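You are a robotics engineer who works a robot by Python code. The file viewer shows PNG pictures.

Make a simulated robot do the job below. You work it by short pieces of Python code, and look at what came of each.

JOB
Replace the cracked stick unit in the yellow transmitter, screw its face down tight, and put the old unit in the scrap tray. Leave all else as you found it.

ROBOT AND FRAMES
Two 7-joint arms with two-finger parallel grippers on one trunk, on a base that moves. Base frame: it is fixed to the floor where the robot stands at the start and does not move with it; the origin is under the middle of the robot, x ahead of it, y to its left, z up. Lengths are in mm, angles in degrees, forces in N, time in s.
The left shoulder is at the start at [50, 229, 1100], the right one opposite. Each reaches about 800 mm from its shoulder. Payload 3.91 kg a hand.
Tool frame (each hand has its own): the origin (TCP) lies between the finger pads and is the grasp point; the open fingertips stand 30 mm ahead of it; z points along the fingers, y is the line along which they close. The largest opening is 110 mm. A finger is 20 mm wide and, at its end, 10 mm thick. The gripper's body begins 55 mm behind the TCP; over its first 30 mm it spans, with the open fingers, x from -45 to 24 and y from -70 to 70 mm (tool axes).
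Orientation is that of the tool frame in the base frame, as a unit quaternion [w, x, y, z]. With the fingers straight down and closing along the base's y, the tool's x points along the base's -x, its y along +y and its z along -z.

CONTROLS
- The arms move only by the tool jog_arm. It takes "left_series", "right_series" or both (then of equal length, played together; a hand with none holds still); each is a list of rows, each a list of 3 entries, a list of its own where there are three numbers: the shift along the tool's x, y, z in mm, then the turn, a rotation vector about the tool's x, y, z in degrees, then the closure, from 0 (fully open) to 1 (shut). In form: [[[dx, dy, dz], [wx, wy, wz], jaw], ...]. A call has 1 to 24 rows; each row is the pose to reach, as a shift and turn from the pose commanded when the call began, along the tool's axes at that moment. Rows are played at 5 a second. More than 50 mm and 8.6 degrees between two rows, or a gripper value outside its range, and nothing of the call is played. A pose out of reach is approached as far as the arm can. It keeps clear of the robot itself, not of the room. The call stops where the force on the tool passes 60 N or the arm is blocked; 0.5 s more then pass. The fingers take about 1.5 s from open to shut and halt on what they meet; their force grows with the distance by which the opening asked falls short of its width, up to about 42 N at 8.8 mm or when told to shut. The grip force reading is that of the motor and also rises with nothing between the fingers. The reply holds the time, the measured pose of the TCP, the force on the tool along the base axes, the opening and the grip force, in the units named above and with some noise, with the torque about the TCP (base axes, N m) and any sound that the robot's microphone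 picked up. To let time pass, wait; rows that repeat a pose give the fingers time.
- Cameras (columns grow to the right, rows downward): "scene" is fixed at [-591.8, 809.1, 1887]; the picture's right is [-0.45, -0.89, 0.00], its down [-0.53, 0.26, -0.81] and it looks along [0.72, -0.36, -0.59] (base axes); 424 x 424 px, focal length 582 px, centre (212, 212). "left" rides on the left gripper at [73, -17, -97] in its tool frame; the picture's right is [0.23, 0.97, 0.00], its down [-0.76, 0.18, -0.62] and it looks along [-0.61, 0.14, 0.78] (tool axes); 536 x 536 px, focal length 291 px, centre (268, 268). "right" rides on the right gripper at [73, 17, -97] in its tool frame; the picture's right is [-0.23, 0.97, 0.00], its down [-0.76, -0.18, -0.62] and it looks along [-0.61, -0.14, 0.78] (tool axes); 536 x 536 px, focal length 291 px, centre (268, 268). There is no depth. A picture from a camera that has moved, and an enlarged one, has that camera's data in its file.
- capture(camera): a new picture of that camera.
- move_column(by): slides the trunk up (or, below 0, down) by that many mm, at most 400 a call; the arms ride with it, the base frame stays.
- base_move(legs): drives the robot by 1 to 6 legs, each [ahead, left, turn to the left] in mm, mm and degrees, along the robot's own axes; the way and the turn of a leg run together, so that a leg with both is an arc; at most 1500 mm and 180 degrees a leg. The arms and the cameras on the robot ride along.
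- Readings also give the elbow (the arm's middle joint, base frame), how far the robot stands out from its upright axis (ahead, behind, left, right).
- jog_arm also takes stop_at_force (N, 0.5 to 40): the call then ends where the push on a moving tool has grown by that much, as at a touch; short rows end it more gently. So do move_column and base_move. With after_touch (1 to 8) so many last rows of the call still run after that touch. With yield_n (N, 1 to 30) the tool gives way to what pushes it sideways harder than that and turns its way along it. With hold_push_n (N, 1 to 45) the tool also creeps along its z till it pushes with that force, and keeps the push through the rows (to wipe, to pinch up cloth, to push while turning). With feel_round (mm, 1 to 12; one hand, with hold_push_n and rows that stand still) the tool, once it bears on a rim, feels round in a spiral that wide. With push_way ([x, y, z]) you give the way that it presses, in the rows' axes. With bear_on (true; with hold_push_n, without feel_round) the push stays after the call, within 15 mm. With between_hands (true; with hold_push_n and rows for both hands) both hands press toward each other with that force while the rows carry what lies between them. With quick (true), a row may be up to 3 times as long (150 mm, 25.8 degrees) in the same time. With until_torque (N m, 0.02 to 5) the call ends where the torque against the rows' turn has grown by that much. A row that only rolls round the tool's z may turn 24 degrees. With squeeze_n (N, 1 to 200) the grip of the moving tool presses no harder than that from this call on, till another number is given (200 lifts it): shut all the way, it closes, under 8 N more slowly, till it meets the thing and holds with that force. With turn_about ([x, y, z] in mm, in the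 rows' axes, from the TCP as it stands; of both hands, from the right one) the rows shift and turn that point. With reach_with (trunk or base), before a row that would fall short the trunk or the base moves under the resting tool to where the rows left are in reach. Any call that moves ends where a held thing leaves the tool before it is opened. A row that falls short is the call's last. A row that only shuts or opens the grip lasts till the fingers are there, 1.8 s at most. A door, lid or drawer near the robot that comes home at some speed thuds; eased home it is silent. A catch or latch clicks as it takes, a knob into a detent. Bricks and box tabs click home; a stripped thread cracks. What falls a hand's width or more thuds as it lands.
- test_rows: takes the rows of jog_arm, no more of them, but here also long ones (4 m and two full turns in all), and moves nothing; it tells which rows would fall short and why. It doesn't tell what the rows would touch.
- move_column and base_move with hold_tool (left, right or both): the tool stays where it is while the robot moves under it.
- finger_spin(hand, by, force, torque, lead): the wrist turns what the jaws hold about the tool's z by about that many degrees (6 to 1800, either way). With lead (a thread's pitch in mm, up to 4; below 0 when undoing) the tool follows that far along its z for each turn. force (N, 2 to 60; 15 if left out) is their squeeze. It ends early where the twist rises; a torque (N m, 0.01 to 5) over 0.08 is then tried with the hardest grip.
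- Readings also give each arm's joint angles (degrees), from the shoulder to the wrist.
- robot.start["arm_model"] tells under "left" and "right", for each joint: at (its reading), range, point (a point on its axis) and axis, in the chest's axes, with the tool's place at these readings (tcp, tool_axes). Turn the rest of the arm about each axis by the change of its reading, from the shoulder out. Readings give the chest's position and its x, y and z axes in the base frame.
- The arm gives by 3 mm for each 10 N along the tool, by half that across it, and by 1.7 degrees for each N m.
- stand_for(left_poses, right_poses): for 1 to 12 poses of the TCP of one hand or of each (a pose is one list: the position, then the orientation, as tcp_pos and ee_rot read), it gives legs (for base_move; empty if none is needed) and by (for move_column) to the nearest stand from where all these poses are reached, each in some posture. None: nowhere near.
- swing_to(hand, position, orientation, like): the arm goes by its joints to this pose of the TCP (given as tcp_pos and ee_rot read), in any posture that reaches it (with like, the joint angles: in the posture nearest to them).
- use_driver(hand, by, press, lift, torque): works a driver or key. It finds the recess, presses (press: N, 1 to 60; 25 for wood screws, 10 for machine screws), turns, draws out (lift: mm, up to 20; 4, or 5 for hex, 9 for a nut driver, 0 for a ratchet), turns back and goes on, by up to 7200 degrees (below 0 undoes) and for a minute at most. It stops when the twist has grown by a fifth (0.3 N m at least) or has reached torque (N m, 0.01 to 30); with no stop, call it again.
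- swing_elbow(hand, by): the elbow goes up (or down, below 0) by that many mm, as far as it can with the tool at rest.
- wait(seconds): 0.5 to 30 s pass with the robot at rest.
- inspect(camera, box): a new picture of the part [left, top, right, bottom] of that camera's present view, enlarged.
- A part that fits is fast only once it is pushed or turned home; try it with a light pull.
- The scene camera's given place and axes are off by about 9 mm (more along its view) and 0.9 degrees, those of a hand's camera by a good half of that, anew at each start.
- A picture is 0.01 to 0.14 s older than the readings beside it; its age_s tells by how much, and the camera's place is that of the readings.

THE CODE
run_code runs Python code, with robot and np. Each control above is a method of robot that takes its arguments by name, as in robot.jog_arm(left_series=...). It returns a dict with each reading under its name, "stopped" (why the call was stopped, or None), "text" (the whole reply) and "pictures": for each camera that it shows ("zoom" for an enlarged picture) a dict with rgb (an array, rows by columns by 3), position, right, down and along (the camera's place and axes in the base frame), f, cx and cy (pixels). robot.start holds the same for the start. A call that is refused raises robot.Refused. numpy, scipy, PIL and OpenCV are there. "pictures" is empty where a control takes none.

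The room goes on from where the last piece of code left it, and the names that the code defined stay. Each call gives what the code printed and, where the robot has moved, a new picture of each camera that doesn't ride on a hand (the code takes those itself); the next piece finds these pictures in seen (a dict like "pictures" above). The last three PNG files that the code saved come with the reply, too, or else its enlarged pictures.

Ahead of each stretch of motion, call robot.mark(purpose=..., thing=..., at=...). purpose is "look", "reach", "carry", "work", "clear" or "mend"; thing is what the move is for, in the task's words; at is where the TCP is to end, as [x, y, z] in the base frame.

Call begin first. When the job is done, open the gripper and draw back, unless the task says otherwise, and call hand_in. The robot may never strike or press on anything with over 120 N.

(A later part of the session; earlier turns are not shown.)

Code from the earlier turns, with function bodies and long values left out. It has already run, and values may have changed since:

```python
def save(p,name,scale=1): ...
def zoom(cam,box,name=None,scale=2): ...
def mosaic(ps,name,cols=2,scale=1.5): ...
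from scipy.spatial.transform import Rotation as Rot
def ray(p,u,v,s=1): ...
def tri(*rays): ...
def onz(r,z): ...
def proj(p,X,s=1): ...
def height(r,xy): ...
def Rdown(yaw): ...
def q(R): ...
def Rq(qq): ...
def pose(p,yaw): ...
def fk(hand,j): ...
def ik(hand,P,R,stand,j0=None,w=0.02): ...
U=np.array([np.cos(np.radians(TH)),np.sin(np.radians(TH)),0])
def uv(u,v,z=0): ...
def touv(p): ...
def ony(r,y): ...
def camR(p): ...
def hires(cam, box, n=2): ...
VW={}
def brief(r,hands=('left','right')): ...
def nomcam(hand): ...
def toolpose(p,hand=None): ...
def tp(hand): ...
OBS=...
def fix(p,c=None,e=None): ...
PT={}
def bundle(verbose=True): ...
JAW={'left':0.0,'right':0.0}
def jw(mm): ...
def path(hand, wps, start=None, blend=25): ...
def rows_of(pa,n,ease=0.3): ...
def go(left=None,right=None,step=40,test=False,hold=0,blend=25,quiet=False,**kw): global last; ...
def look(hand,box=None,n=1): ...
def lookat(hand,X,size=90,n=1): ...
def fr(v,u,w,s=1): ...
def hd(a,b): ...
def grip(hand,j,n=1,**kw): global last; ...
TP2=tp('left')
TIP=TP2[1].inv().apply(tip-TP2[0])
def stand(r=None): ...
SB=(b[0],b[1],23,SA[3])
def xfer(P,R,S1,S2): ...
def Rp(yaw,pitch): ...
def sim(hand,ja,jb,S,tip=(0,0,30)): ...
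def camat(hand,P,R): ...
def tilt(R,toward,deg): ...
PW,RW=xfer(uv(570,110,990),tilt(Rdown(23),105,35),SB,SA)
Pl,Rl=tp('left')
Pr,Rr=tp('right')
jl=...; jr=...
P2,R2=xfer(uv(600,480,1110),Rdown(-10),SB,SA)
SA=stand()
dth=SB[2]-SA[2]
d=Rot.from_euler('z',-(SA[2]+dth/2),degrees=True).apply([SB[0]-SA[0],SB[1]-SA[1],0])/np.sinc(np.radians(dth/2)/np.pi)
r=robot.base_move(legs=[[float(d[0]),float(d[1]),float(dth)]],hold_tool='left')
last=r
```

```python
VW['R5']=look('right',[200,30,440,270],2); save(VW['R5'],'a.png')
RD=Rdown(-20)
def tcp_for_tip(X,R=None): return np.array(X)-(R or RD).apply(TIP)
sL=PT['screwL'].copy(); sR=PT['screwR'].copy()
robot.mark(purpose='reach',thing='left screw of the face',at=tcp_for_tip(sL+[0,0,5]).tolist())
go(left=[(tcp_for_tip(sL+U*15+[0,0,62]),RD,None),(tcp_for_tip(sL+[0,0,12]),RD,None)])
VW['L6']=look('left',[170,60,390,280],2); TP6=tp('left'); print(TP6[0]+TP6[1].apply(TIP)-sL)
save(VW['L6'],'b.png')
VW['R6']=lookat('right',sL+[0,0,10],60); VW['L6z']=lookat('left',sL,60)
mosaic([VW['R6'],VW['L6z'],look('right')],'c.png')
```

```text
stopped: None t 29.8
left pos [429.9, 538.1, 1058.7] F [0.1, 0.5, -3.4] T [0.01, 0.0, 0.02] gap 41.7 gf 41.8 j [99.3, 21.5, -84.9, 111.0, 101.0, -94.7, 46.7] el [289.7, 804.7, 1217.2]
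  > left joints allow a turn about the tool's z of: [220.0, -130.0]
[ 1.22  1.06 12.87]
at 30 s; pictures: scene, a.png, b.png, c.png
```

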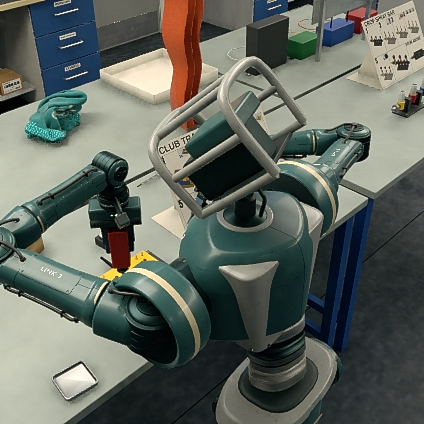

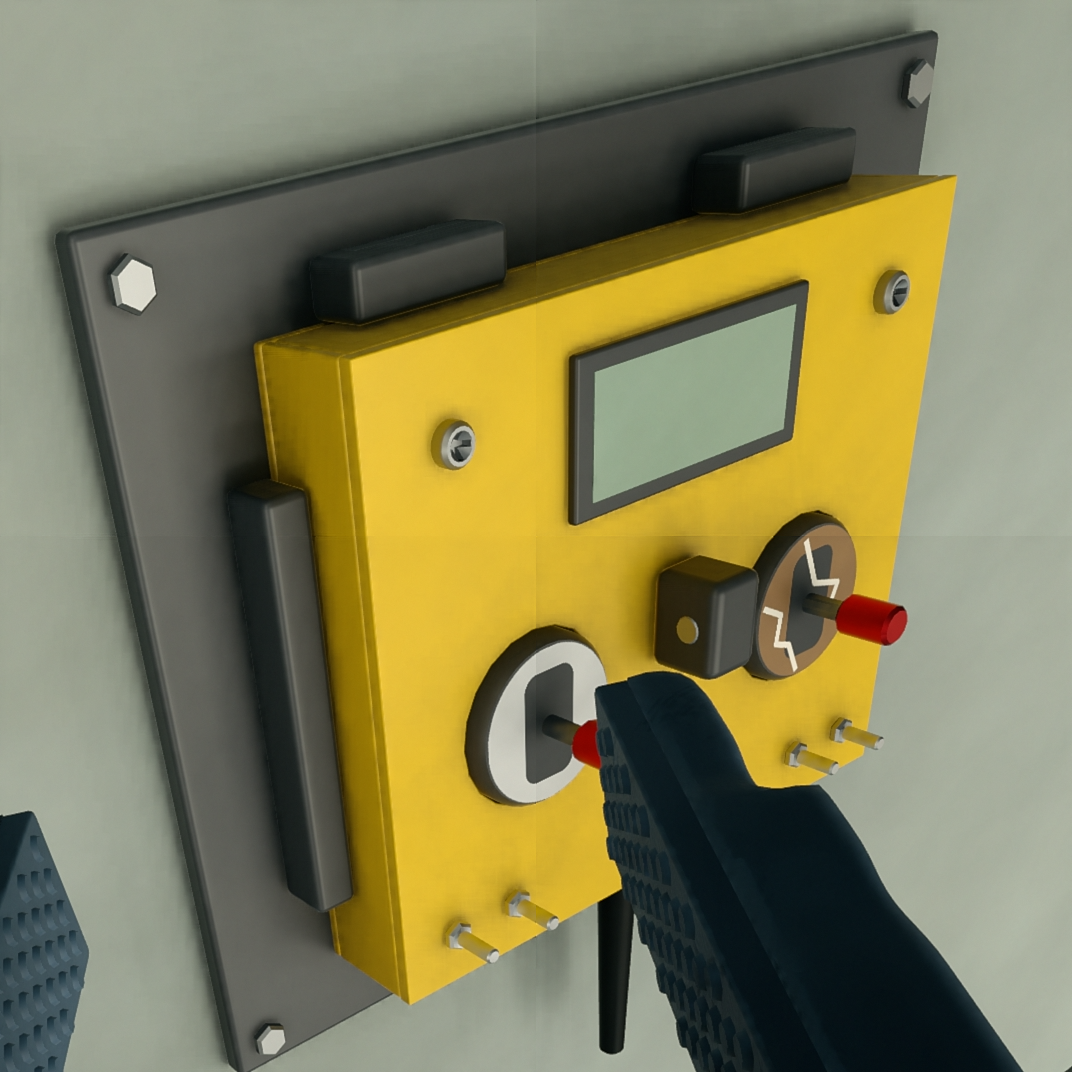

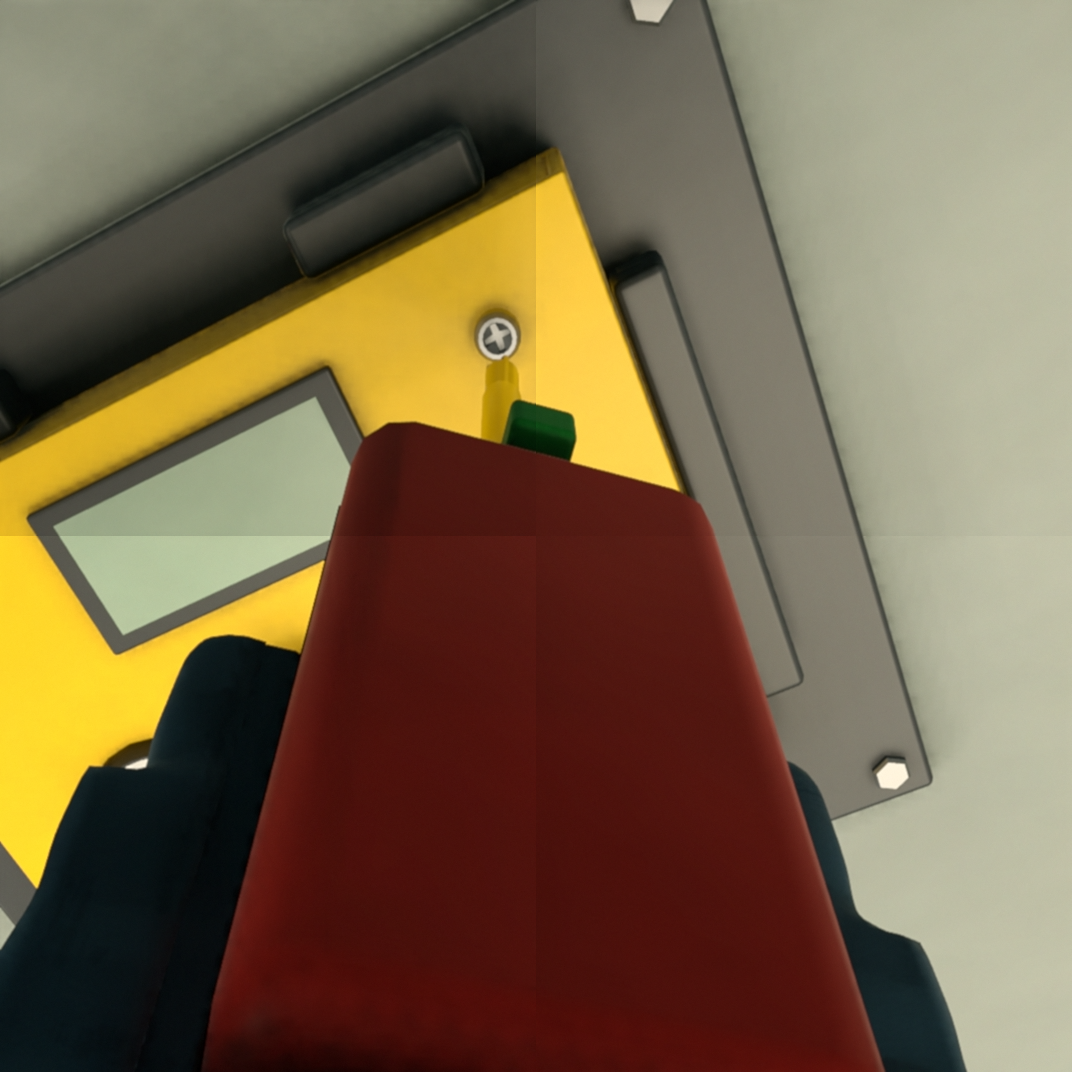

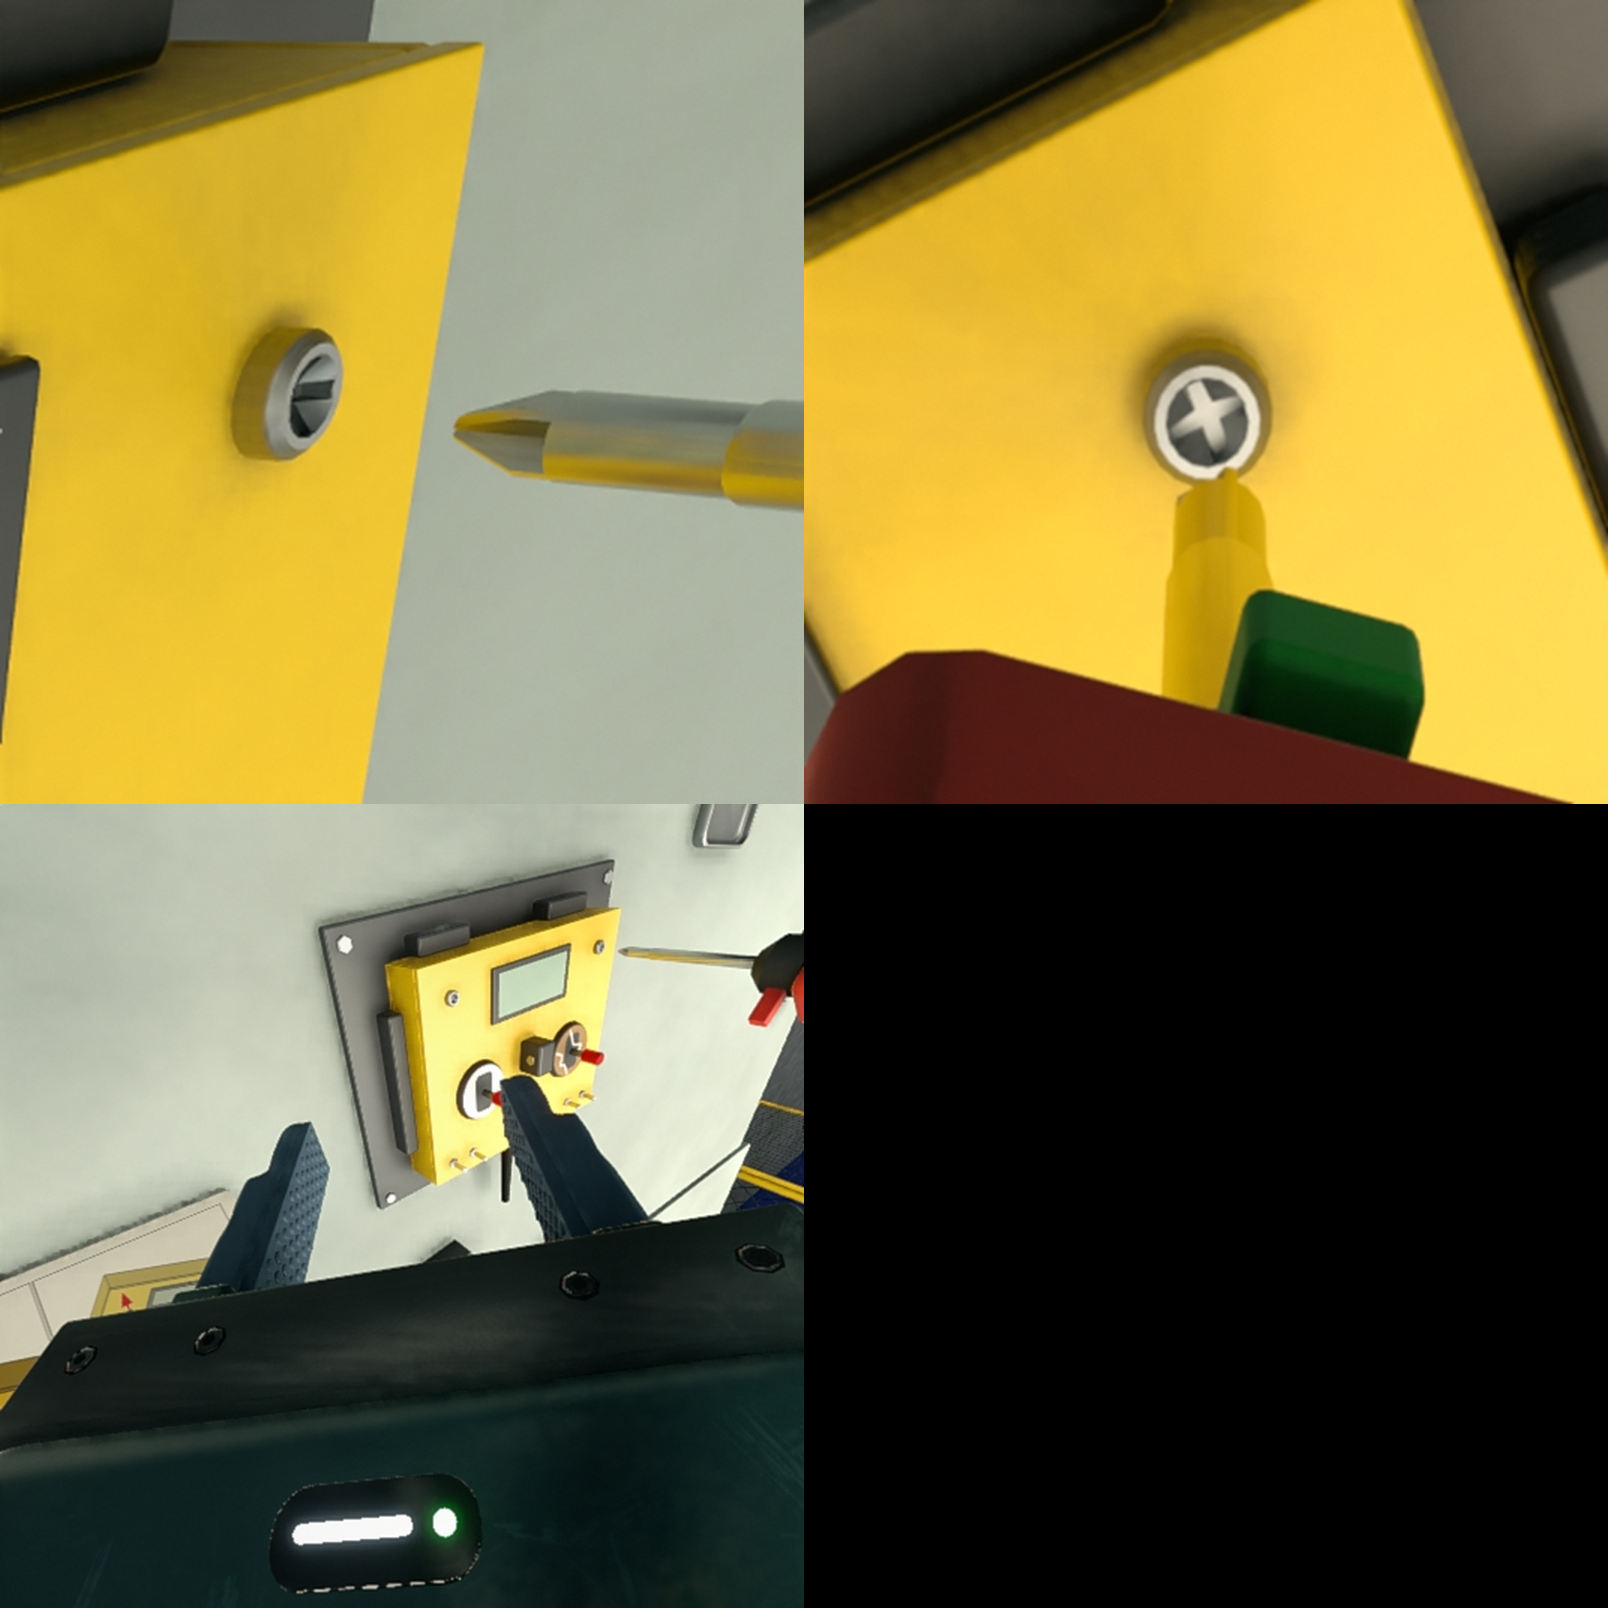

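```python
OBS['R5']=dict(screwL=(899,292),screwR=(460,445),boltNL=(921,83),boltNR=(137,285),boltFR=(272,1040),NL=(957,176),NR=(351,359),FR=(411,1004),knobL=(896.5,625),lNL=(796.5,303.5),lNR=(594.5,373),lFL=(785,428),lFR=(593.5,504),t1=(880.5,743.5),t2=(835,768),t3=(553,923),t4=(492.5,956.5))
OBS['L6']=dict(screwL=(497.5,339.5),NL=(566,172),lNL=(316,397),lNR=(53,527),lFR=(122,635),boltFL=(892,775))
bundle()
VW['R6b']=look('right',[456,75,536,155]); save(VW['R6b'],'a.png',2)
s,e=tri(fr('R6',315,394,1.5),fr('L6z',1207-804,421,1.5)); print('screw',s,e)
t,e=tri(fr('R6',456,429,1.5),fr('L6z',1222-804,478,1.5)); print('tip',t,e,t-s, TP6[1].inv().apply(t-TP6[0]))
```

```text
left [-0.57  3.35  0.9   0.09 -0.3  -0.74] [0.3  0.48 0.45 0.07 0.06 0.04]
right [-2.89  6.35  0.14  0.05  0.11  0.17] [0.31 0.44 0.52 0.07 0.08 0.05]
scene [-5.81  0.96  5.01  0.25  0.04  0.57] [3.24 4.05 2.54 0.15 0.12 0.12]
finger [ 9.37 55.45 29.24]
L0 rms 0.61 max 2.10 FL [ 0.22  0.23  0.13 -0.02  0.02  0.01]
L2 rms 0.49 max 1.49 bkNLb [-0.08  0.06 -0.02 -0.01 -0.02 -0.  ]
R2 rms 0.45 max 0.97 lFR [-0.08 -0.03  0.    0.   -0.   -0.01]
S0 rms 1.19 max 4.15 NL [ 0.  0.  0. -0.  0.  0.]
S1 rms 0.34 max 0.77 bkNLb [-0. -0. -0.  0. -0. -0.]
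L3 rms 0.68 max 1.40 bkNLb [-0.01 -0.   -0.01 -0.   -0.    0.  ]
R5 rms 0.46 max 1.18 boltNL [-0.02  0.16 -0.02 -0.01 -0.    0.01]
L6 rms 0.82 max 1.76 NL [-0.05 -0.6  -0.05  0.04  0.   -0.01]
screwL [425.48 539.43 864.2 ] [577.92 371.52] [0.28 0.26 0.49]
screwR [467.64 410.6  864.2 ] [575.85 235.98] [0.3  0.24 0.48]
boltNL [377.65 573.24 830.2 ] [543.7  419.06] [0.3  0.37 0.51]
boltNR [449.22 355.2  830.4 ] [540.38 189.59] [0.33 0.26 0.51]
boltFR [620.1  411.21 830.3 ] [720.19 186.93] [0.39 0.32 0.51]
NL [399.99 554.26 860.26] [558.65 393.84] [0.27 0.29 0.48]
NR [455.79 383.92 860.43] [555.95 214.62] [0.31 0.24 0.48]
FL [541.75 601.04 860.43] [707.92 391.92] [0.3  0.3  0.49]
FR [597.96 430.71 860.38] [705.61 212.57] [0.36 0.3  0.48]
knobL [495.53 539.22 892.16] [644.09 348.51] [0.31 0.36 0.53]
knobR [524.65 452.51 891.9 ] [643.39 257.05] [0.32 0.23 0.51]
lNL [432.32 503.01 864.11] [572.53 334.86] [0.27 0.23 0.47]
lNR [451.68 444.03 864.07] [571.63 272.78] [0.29 0.23 0.47]
lFL [456.83 511.17 864.16] [598.36 334.59] [0.28 0.26 0.48]
lFR [476.42 452.22 864.21] [597.7  272.47] [0.29 0.24 0.48]
t1 [532.61 581.13 875.44] [692.79 376.07] [0.29 0.27 0.51]
t2 [538.84 562.19 875.39] [692.51 356.13] [0.29 0.27 0.5 ]
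t3 [572.67 459.72 875.31] [691.14 248.23] [0.32 0.26 0.49]
t4 [578.97 440.81 875.24] [690.94 228.3 ] [0.33 0.26 0.49]
boltFL [548.09 629.49 830.37] [723.17 416.75] [0.32 0.3  0.51]
bkNLb [712.76 741.02 820.03] [915.18 468.6 ] [0.39 0.35 1.05]
bkNRb [782.14 663.57 820.04] [955.56 372.78] [0.46 0.34 1.06]
bkNLt [712.95 741.87 889.19] [915.63 469.34] [0.32 0.3  0.92]
bkNRt [782.98 663.4  887.82] [956.3  372.34] [0.43 0.29 1.02]
dtop [ 775.5   726.86 1044.95] [969.89 434.78] [0.44 0.48 1.13]
screw [425.69 539.36 864.93] [0.43, 0.43]
tip [426.84 540.37 877.09] [0.09, 0.09] [ 1.15  1.01 12.16] [  4.17   0.17 181.09]
at 30 s; pictures: a.png
```

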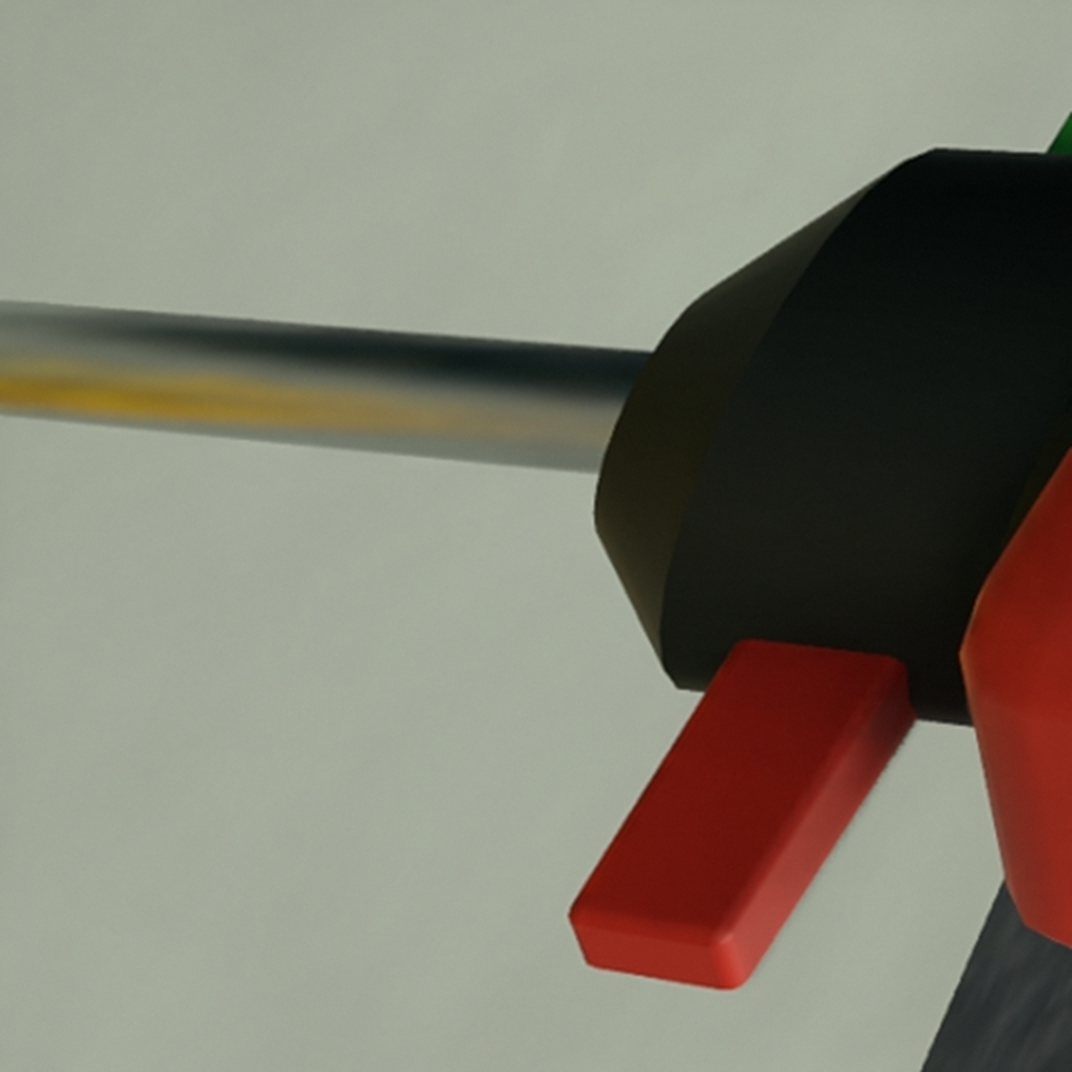

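```python
TIP=TP6[1].inv().apply(t-TP6[0]); sL=PT['screwL']+[0.1,0,0.3]; sR=PT['screwR']+[0.1,0,0.3]
go(left=[(tcp_for_tip(sL+[0,0,5]),RD,None)],step=10)
def tipnow(): P,R=tp('left'); return P+R.apply(TIP)
print(tipnow()-sL)
robot.mark(purpose='work',thing='left screw of the face',at=tcp_for_tip(sL+[0,0,6]).tolist())
r=robot.use_driver(hand='left',by=-3600,press=12,lift=4); last=r; brief(r,['left'])
print(tipnow()-sL)
mosaic([lookat('right',sL+[0,0,10],60),lookat('left',sL,60)],'c.png')
```

```text
stopped: None t 30.4
left pos [427.9, 538.2, 1049.7] F [0.4, 0.7, -3.1] T [-0.02, 0.0, 0.01] gap 41.7 gf 42.3 j [98.5, 21.6, -85.5, 111.6, 100.1, -94.1, 47.1] el [293.6, 805.2, 1213.5]
  > left joints allow a turn about the tool's z of: [220.0, -160.0]
[-0.18 -0.45  4.84]
stopped: the twist has grown t 47.2
left pos [425.6, 539.3, 1041.5] F [0.0, 0.6, -5.9] T [-0.03, -0.02, 0.12] gap 41.7 gf 41.9 j [97.5, 22.4, -85.7, 113.2, 98.3, -93.2, 50.1] el [291.5, 807.1, 1208.5]
  > heard: click, click
  > turned: 0.0
  > stopped: the twist has grown
[-0.45  0.2  -4.04]
at 47 s; pictures: scene, c.png
```

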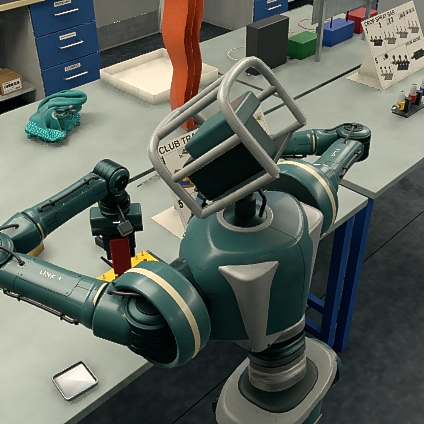

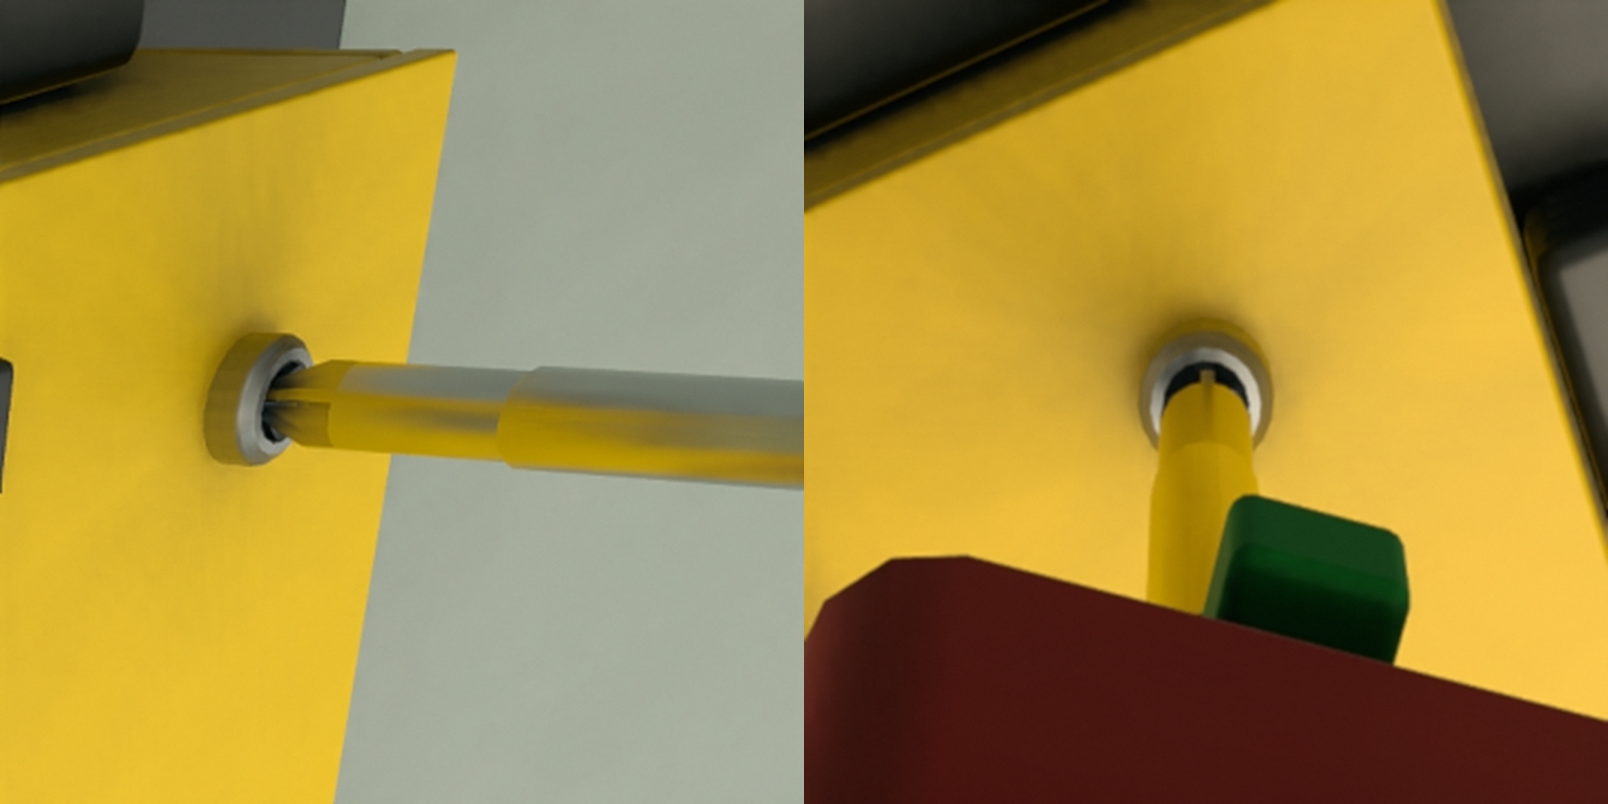

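```python
def intool(r,T,axis,val):
    o,d=r; o=T[1].inv().apply(o-T[0]); d=T[1].inv().apply(d); return o+d*(val-o[axis])/d[axis]
for px in ((745,640),(905,660),(570,915),(730,935)): print('red',intool(fr('R6b',*px,2),TP6,1,-4))
print('cone',intool(fr('R6b',640,410,2),TP6,1,0))
for px in ((1255-804,590),(1417-804,628),(1245-804,640),(1422-804,685)): print('green',[intool(fr('L6z',*px,1.5),TP6,2,z) for z in (82,91)])
print('green scene',intool(fr('S2',941-804,203,1.5),TP2,1,0))
print('body edge',intool(fr('L6',540,452),TP6,2,74))
RL=Rdown(0); PLb=tcp_for_tip(sL+[0,0,35],RL)
RR=tilt(Rdown(0),90,75)
def barpt(x): return PLb+RL.apply([x,0,86])
Pr=barpt(-55)-RR.apply([0,0,18])
SB=stand(); print(touv(Pr),*ik('right',Pr,RR,SB,last['right_joint angles']))
print(*ik('right',barpt(55)-RR.apply([0,0,18]),RR,SB,last['right_joint angles']))
a=look('left',[230,100,330,200]); mosaic([VW['L4'],a],'a.png')
```

```text
red [-10.26  -4.    82.38]
red [-10.36  -4.    74.08]
red [-26.99  -4.    82.63]
red [-26.68  -4.    74.16]
cone [ 3.96  0.   96.43]
green [array([23.27, -3.31, 82.  ]), array([20.95, -2.64, 91.  ])]
green [array([23.43,  4.05, 82.  ]), array([21.11,  5.09, 91.  ])]
green [array([21.13, -3.22, 82.  ]), array([18.7 , -2.53, 91.  ])]
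green [array([21.14,  4.93, 82.  ]), array([18.72,  6.02, 91.  ])]
green scene [23.94  0.   79.1 ]
body edge [21.05  0.22 74.  ]
[628.24 335.62 999.25] [  87.75   49.96 -113.93  126.95  -33.06  -14.   -160.09] 0.034000108448026325 [ 534.02   60.91 1153.2 ]
[  87.39   38.9  -121.12  142.    -25.79  -40.05 -170.  ] 1.6480683349561636 [ 551.34  116.79 1147.87]
at 47 s; pictures: a.png
```

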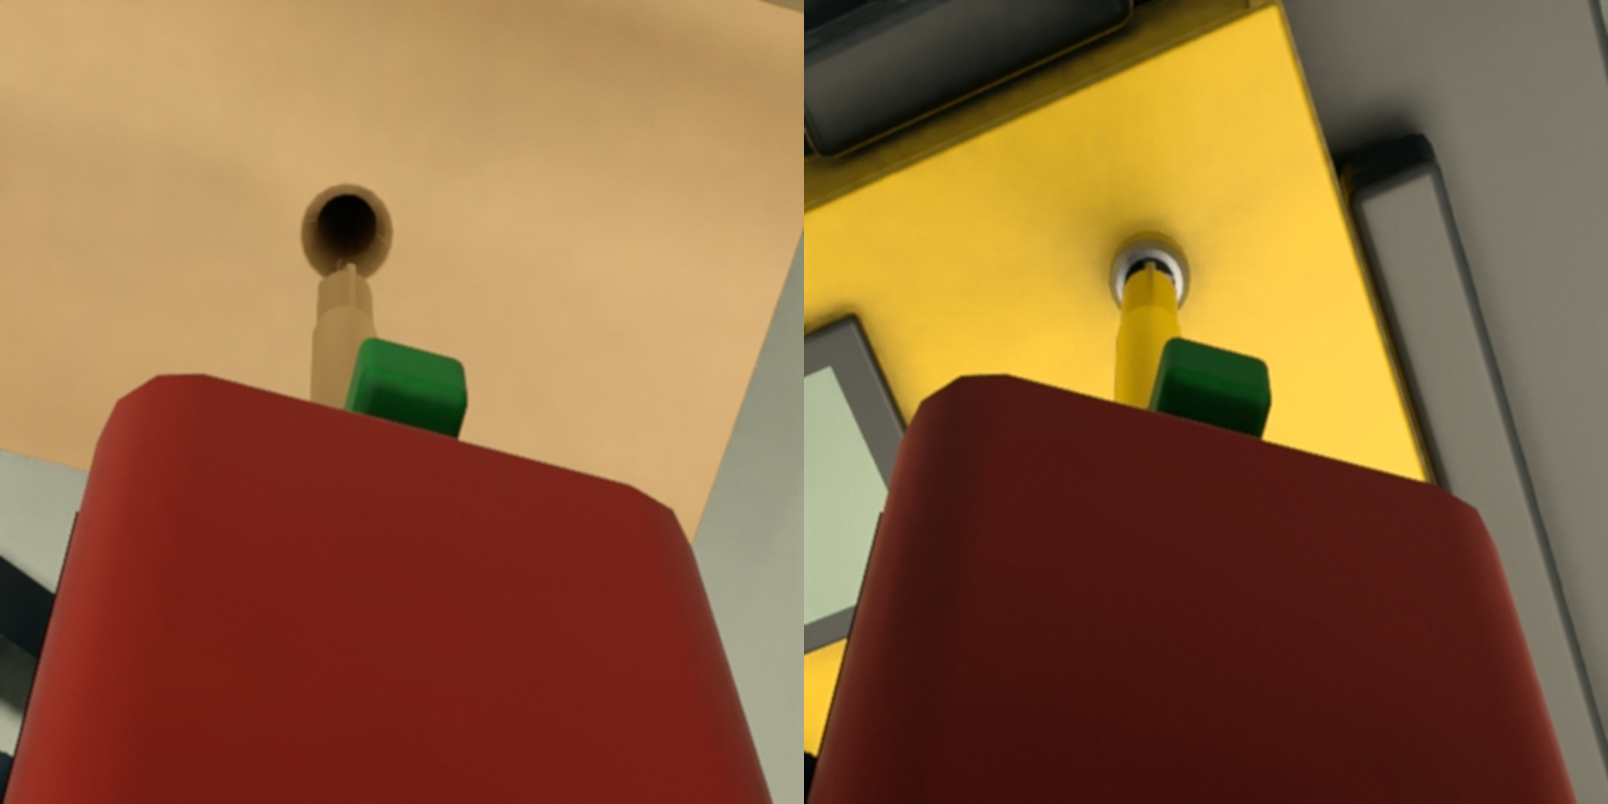

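```python
for yw,tl in ((20,70),(30,70),(20,65)):
    RL=Rdown(yw); PLb=tcp_for_tip(sL+[0,0,30],RL); RR=tilt(Rdown(yw),yw+90,tl)
    for x in (-47,-27,55):
        print(yw,tl,x,*ik('right',PLb+RL.apply([x,0,79])-RR.apply([0,0,18]),RR,SB,last['right_joint angles']))
RL=Rdown(20); PLb=tcp_for_tip(sL+[0,0,30],RL); RR=tilt(Rdown(20),110,70)
Pr=PLb+RL.apply([-48,0,79])-RR.apply([0,0,18])
P,R=tp('left')
wl=[(P+[0,0,14],R,None),(PLb,RL,None)]; wr=[(Pr-RR.apply([0,0,50]),RR,1.0),(Pr,RR,1.0)]
go(left=wl,right=wr,test=True,blend=6)
```

```text
20 70 -47 [  54.     43.92  -66.55  114.49  -75.45   35.29 -131.37] 0.005416189193016392 [ 508.64   75.71 1037.45]
20 70 -27 [  53.17   45.43  -67.31  118.78  -79.43   33.51 -127.23] 0.007081810429514023 [ 505.27   67.6  1037.62]
20 70 55 [  42.2    47.88  -63.17  134.93 -102.57   34.11 -107.85] 0.018182925008853074 [ 478.15   44.71 1011.95]
30 70 -47 [  54.48   38.68  -64.13  106.4   -64.48   46.45 -144.95] 0.00591092251847502 [ 514.    102.26 1029.69]
30 70 -27 [  53.6    40.96  -64.83  111.07  -66.07   44.28 -142.77] 0.004980395776064408 [ 510.48   89.95 1030.58]
30 70 55 [  50.12   49.4   -68.14  128.68  -75.77   36.09 -132.6 ] 0.005601924937843411 [ 494.16   45.91 1037.04]
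20 65 -47 [  57.54   43.3   -67.84  115.13  -80.99   38.96 -123.71] 0.007022926952318406 [ 516.25   82.01 1048.17]
20 65 -27 [  56.26   44.55  -67.88  119.43  -85.16   37.98 -119.37] 0.008949301632591774 [ 512.43   74.71 1046.04]
20 65 55 [  45.11   46.24  -62.87  135.7  -105.87   40.68 -101.58] 0.017747390335809955 [ 486.77   55.46 1015.79]
every row is in reach
at 47 s; pictures: scene
```

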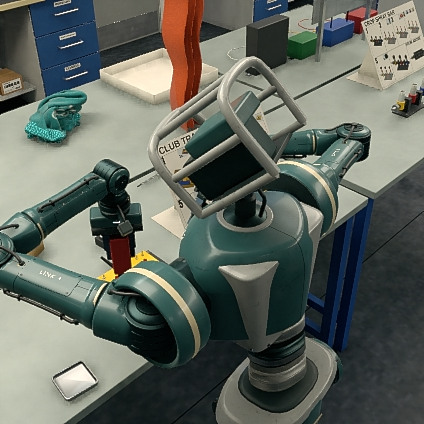

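```python
robot.mark(purpose='reach',thing="red end of the driver's direction bar",at=Pr.tolist())
go(left=wl,right=wr,blend=6)
TL=tp('left');TR=tp('right'); print(TL[1].inv().apply(TR[0]+TR[1].apply([10,0,18])-TL[0]))
mosaic([look('right'),lookat('right',TL[0]+TL[1].apply([-15,0,79]),150)],'a.png')
```

```text
stopped: None t 49.7
left pos [428.5, 541.0, 1077.5] F [0.3, 0.2, -3.6] T [0.03, -0.02, -0.01] gap 41.7 gf 41.9 j [102.3, 21.9, -84.4, 109.7, 104.4, -95.4, 85.4] el [287.3, 806.1, 1231.1]
right pos [480.9, 540.4, 1002.4] F [-0.5, 0.4, 0.8] T [-0.02, -0.02, 0.01] gap 0.2 gf 32.4 j [55.6, 44.2, -67.9, 114.1, -73.9, 34.6, -131.9] el [510.2, 73.5, 1042.5]
  > left joints allow a turn about the tool's z of: [260.0, -90.0]
  > right joints allow a turn about the tool's z of: [360.0, -40.0]
[-38.13  -1.44  80.42]
at 50 s; pictures: scene, a.png
```

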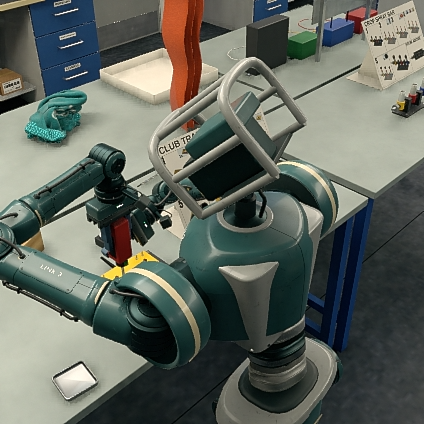

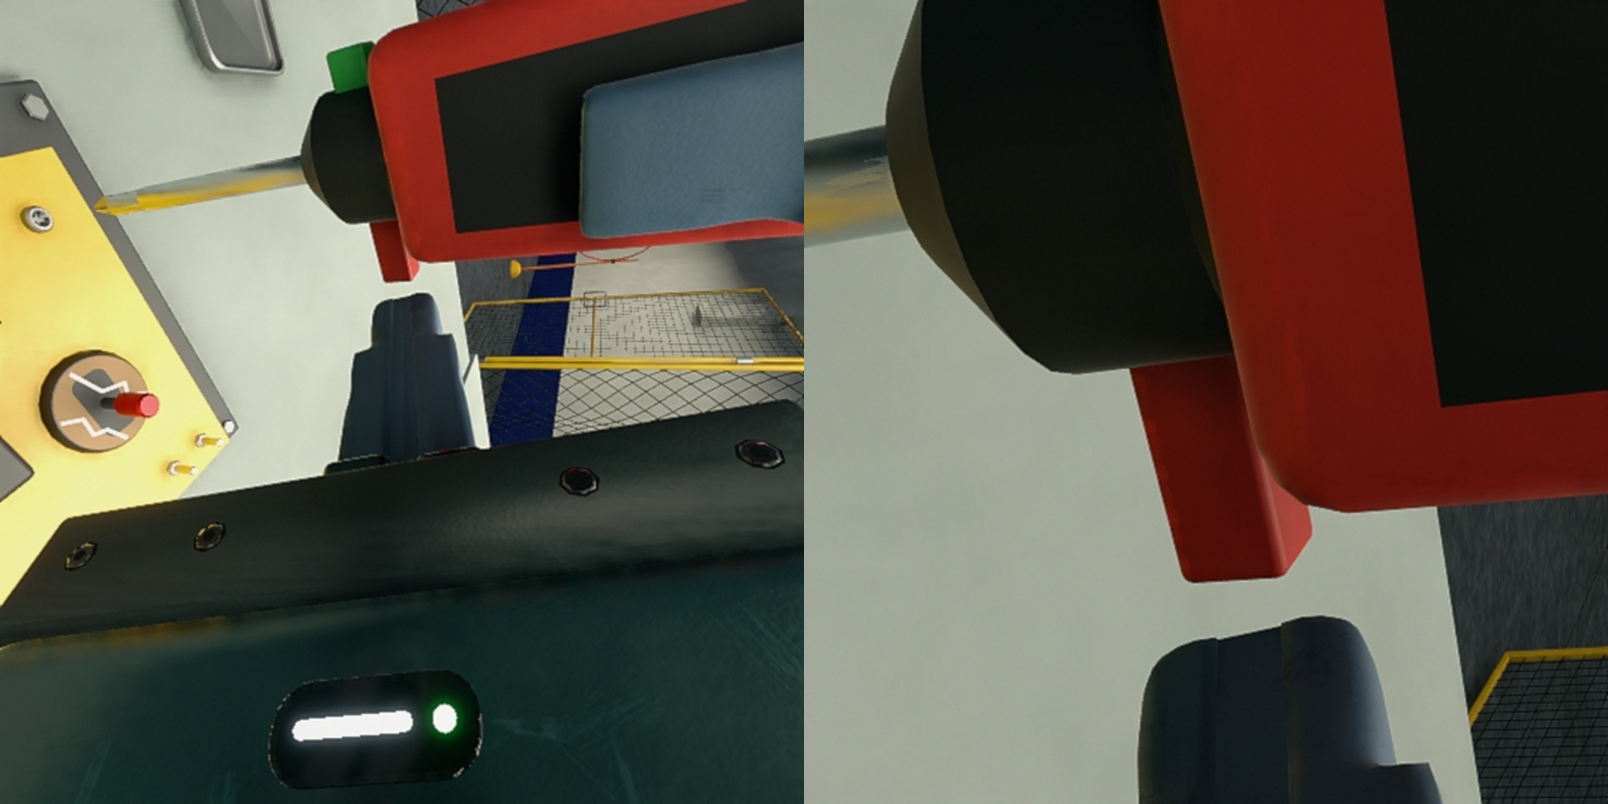

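```python
def jog(hand,rows,**kw):
    global last
    r=robot.jog_arm(**{hand+'_series':[[list(map(float,a)),list(map(float,b)),float(c)] for a,b,c in rows]},**kw); JAW[hand]=rows[-1][2]; last=r; brief(r,[hand]); return r
O=[0,0,0]
robot.mark(purpose='work',thing="driver's direction bar",at=(TR[0]+TR[1].apply([21,0,0])).tolist())
jog('right',[([x,0,0],O,1.0) for x in (4,8,11,13.5,16,18,19.5,21)],stop_at_force=8)
TL=tp('left');TR=tp('right'); print(TL[1].inv().apply(TR[0]+TR[1].apply([10,0,18])-TL[0]),last['left_force'])
mosaic([look('right'),look('left',[230,100,330,200])],'a.png')
```

```text
stopped: None t 51.6
right pos [462.7, 534.1, 1003.2] F [2.0, 0.1, -0.3] T [-0.03, 0.05, 0.01] gap 0.2 gf 32.5 j [55.4, 45.9, -69.4, 118.5, -77.8, 32.2, -127.7] el [506.6, 68.6, 1043.4]
  > right joints allow a turn about the tool's z of: [360.0, -40.0]
  > heard: click
[-18.14  -0.4   80.68] [-1.9, -1.1, -2.5]
at 52 s; pictures: scene, a.png
```

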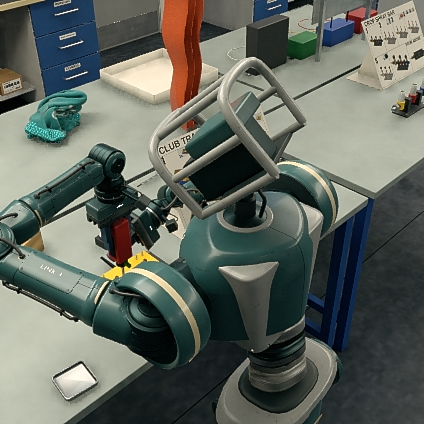

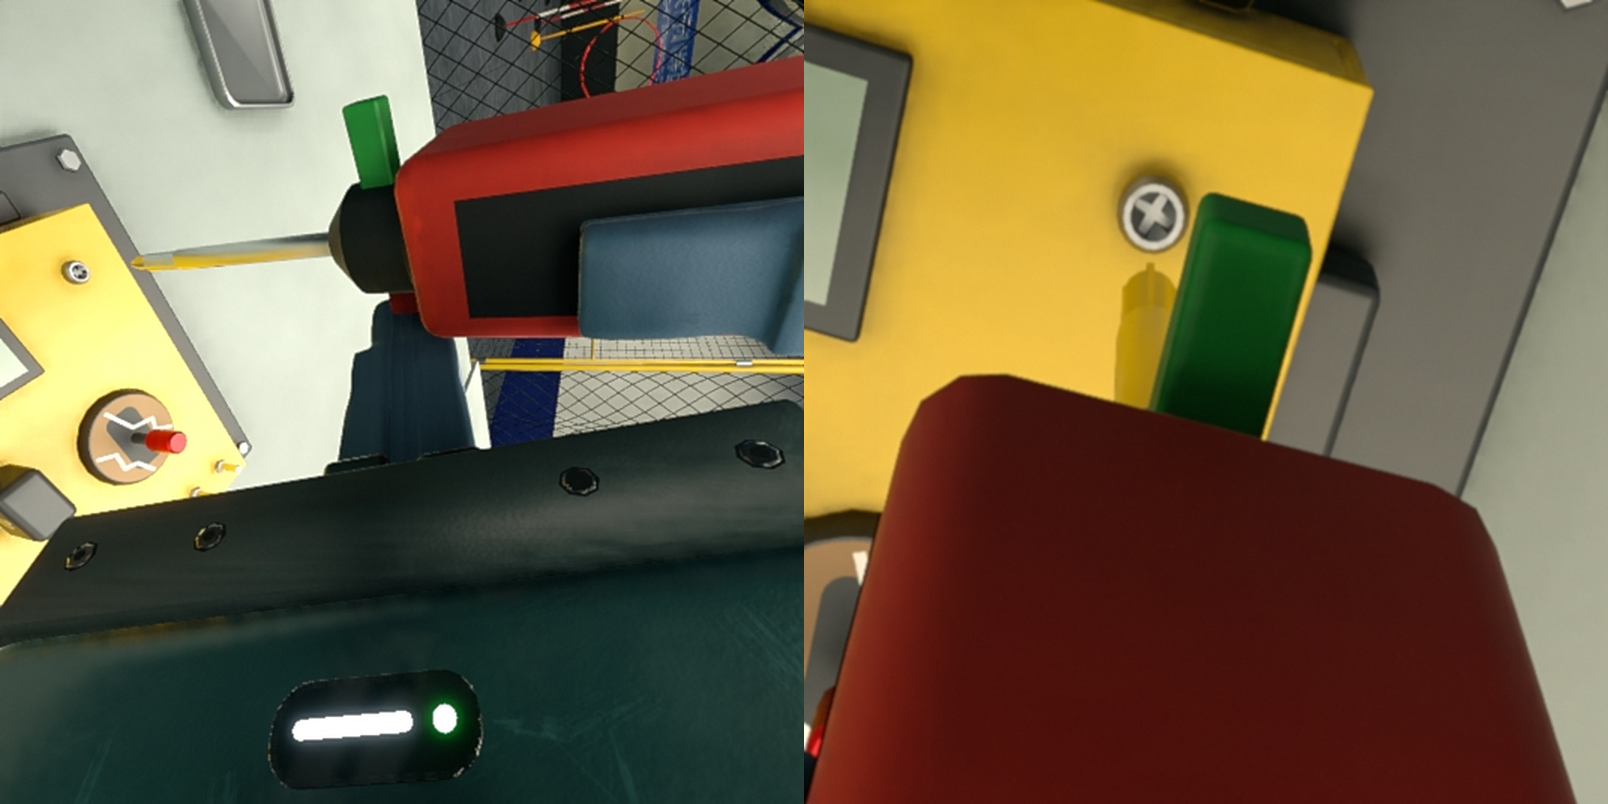

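```python
PW=uv(580,130,960); RW=tilt(Rdown(20),110,50); RD=Rdown(20)
robot.mark(purpose='reach',thing='left screw of the face',at=tcp_for_tip(sL+[0,0,5]).tolist())
wr=[(TR[0]+TR[1].apply([-14,0,-6]),None,None),(TR[0]+TR[1].apply([-14,0,-55]),None,None),(PW,RW,jw(40))]
wl=[(tcp_for_tip(sL+[0,0,5]),RD,None)]
go(left=wl,right=wr,test=True,blend=10)
go(left=wl,right=wr,blend=10)
print(tipnow()-sL)
if np.linalg.norm((tipnow()-sL)[:2])<1.8:
    robot.mark(purpose='work',thing='left screw of the face',at=tcp_for_tip(sL+[0,0,6]).tolist())
    r=robot.use_driver(hand='left',by=-3600,press=12,lift=4); last=r; brief(r,['left'])
    print(tipnow()-sL)
VW['R7']=lookat('right',sL+[0,0,10],60)
mosaic([VW['R7'],lookat('left',sL,60)],'c.png')
```

```text
every row is in reach
stopped: None t 53.8
left pos [428.6, 540.6, 1048.9] F [0.5, -0.1, -2.6] T [0.02, -0.02, 0.0] gap 41.7 gf 41.6 j [100.4, 21.9, -87.4, 111.4, 101.1, -92.5, 86.3] el [291.5, 806.8, 1222.7]
right pos [506.6, 309.7, 961.0] F [0.9, 0.4, 0.0] T [0.0, -0.03, 0.01] gap 38.7 gf 0.1 j [44.2, 84.0, -59.7, 124.4, -56.6, 50.5, -157.0] el [408.4, -83.3, 1140.4]
  > left joints allow a turn about the tool's z of: [260.0, -120.0]
  > right joints allow a turn about the tool's z of: [330.0, -10.0]
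[ 0.92 -0.5   3.74]
stopped: it comes no further out t 79.4
left pos [425.6, 540.3, 1047.0] F [-0.5, 0.7, -2.9] T [0.02, -0.02, 0.0] gap 41.7 gf 41.8 j [100.1, 22.4, -87.2, 113.5, 99.5, -92.3, 88.3] el [290.7, 807.2, 1223.7]
  > turned: 0.0
  > stopped: it comes no further out
[ 1.06 -0.08  2.07]
at 79 s; pictures: scene, c.png
```

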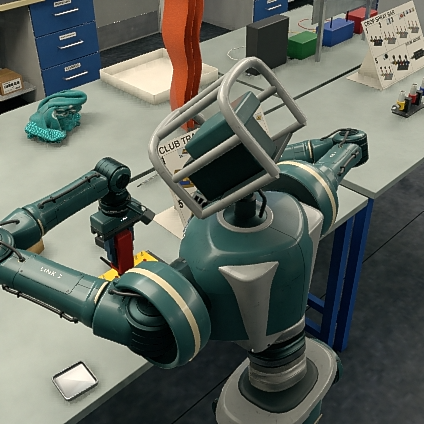

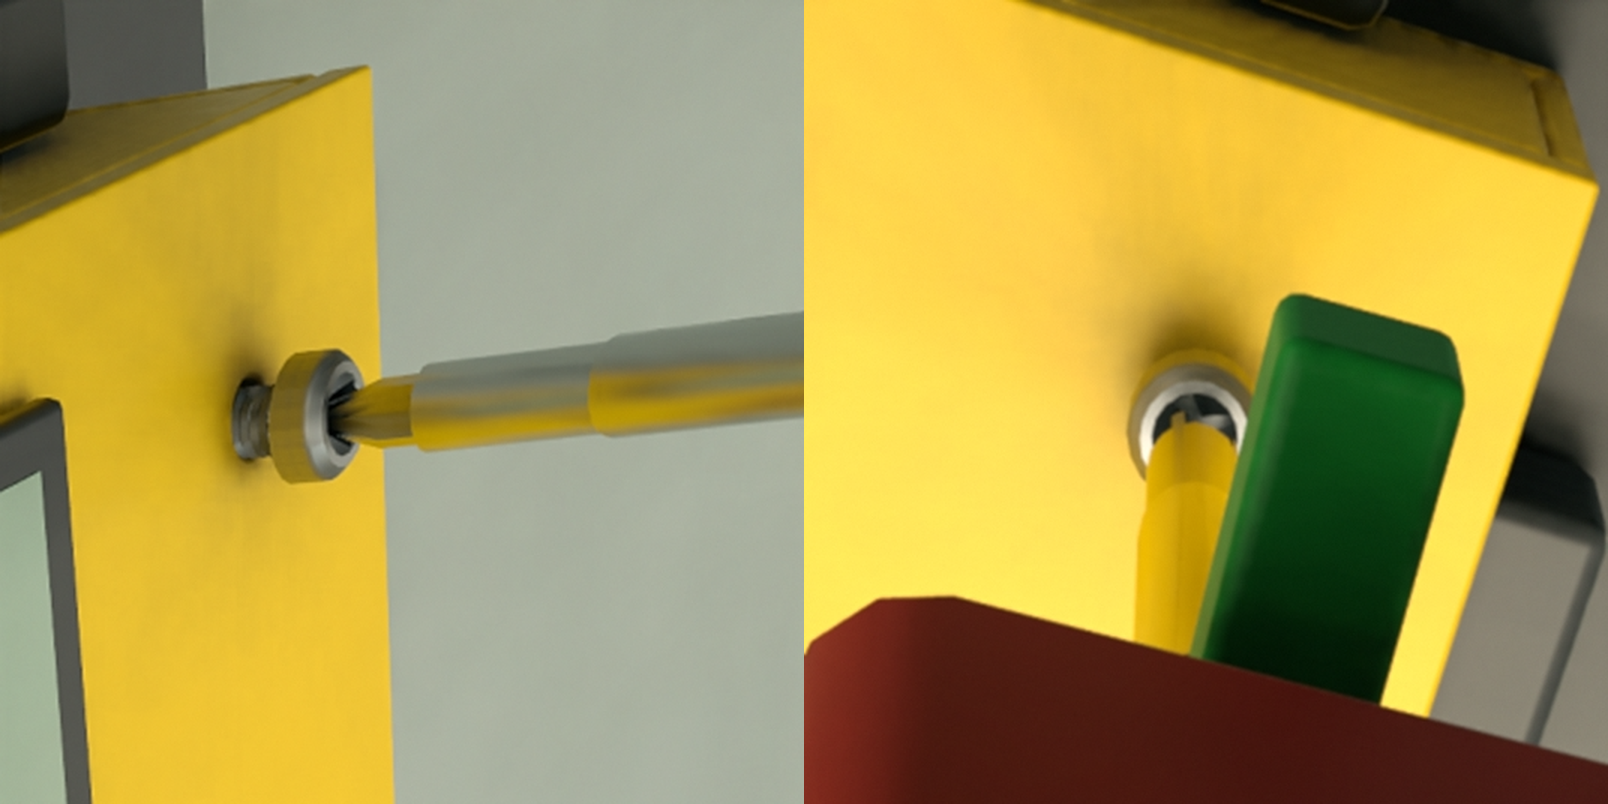

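```python
print('head top',height(fr('R7',338,416,1.5),sL)-sL)
P,R=tp('left'); print(np.degrees((R*RD.inv()).as_rotvec()))
robot.mark(purpose='carry',thing='left screw',at=(P+[0,0,18]).tolist())
go(left=[(P+[0,0,18],R,None)],step=4)
print(tipnow()-sL)
VW['R8']=lookat('right',sL+[0,0,10],60); VW['L8']=lookat('left',sL,60); TP8=tp('left')
mosaic([VW['R8'],VW['L8']],'c.png')
```

```text
head top [0.28 0.03 5.14]
[ 0.55 -1.53  0.37]
stopped: None t 81.0
left pos [424.4, 539.8, 1064.6] F [0.3, -0.2, -4.1] T [-0.02, -0.04, 0.0] gap 41.7 gf 42.3 j [101.6, 22.3, -85.4, 112.8, 101.8, -94.0, 88.0] el [287.8, 806.7, 1228.5]
  > left joints allow a turn about the tool's z of: [260.0, -120.0]
[-0.91  0.24 19.68]
at 81 s; pictures: scene, c.png
```

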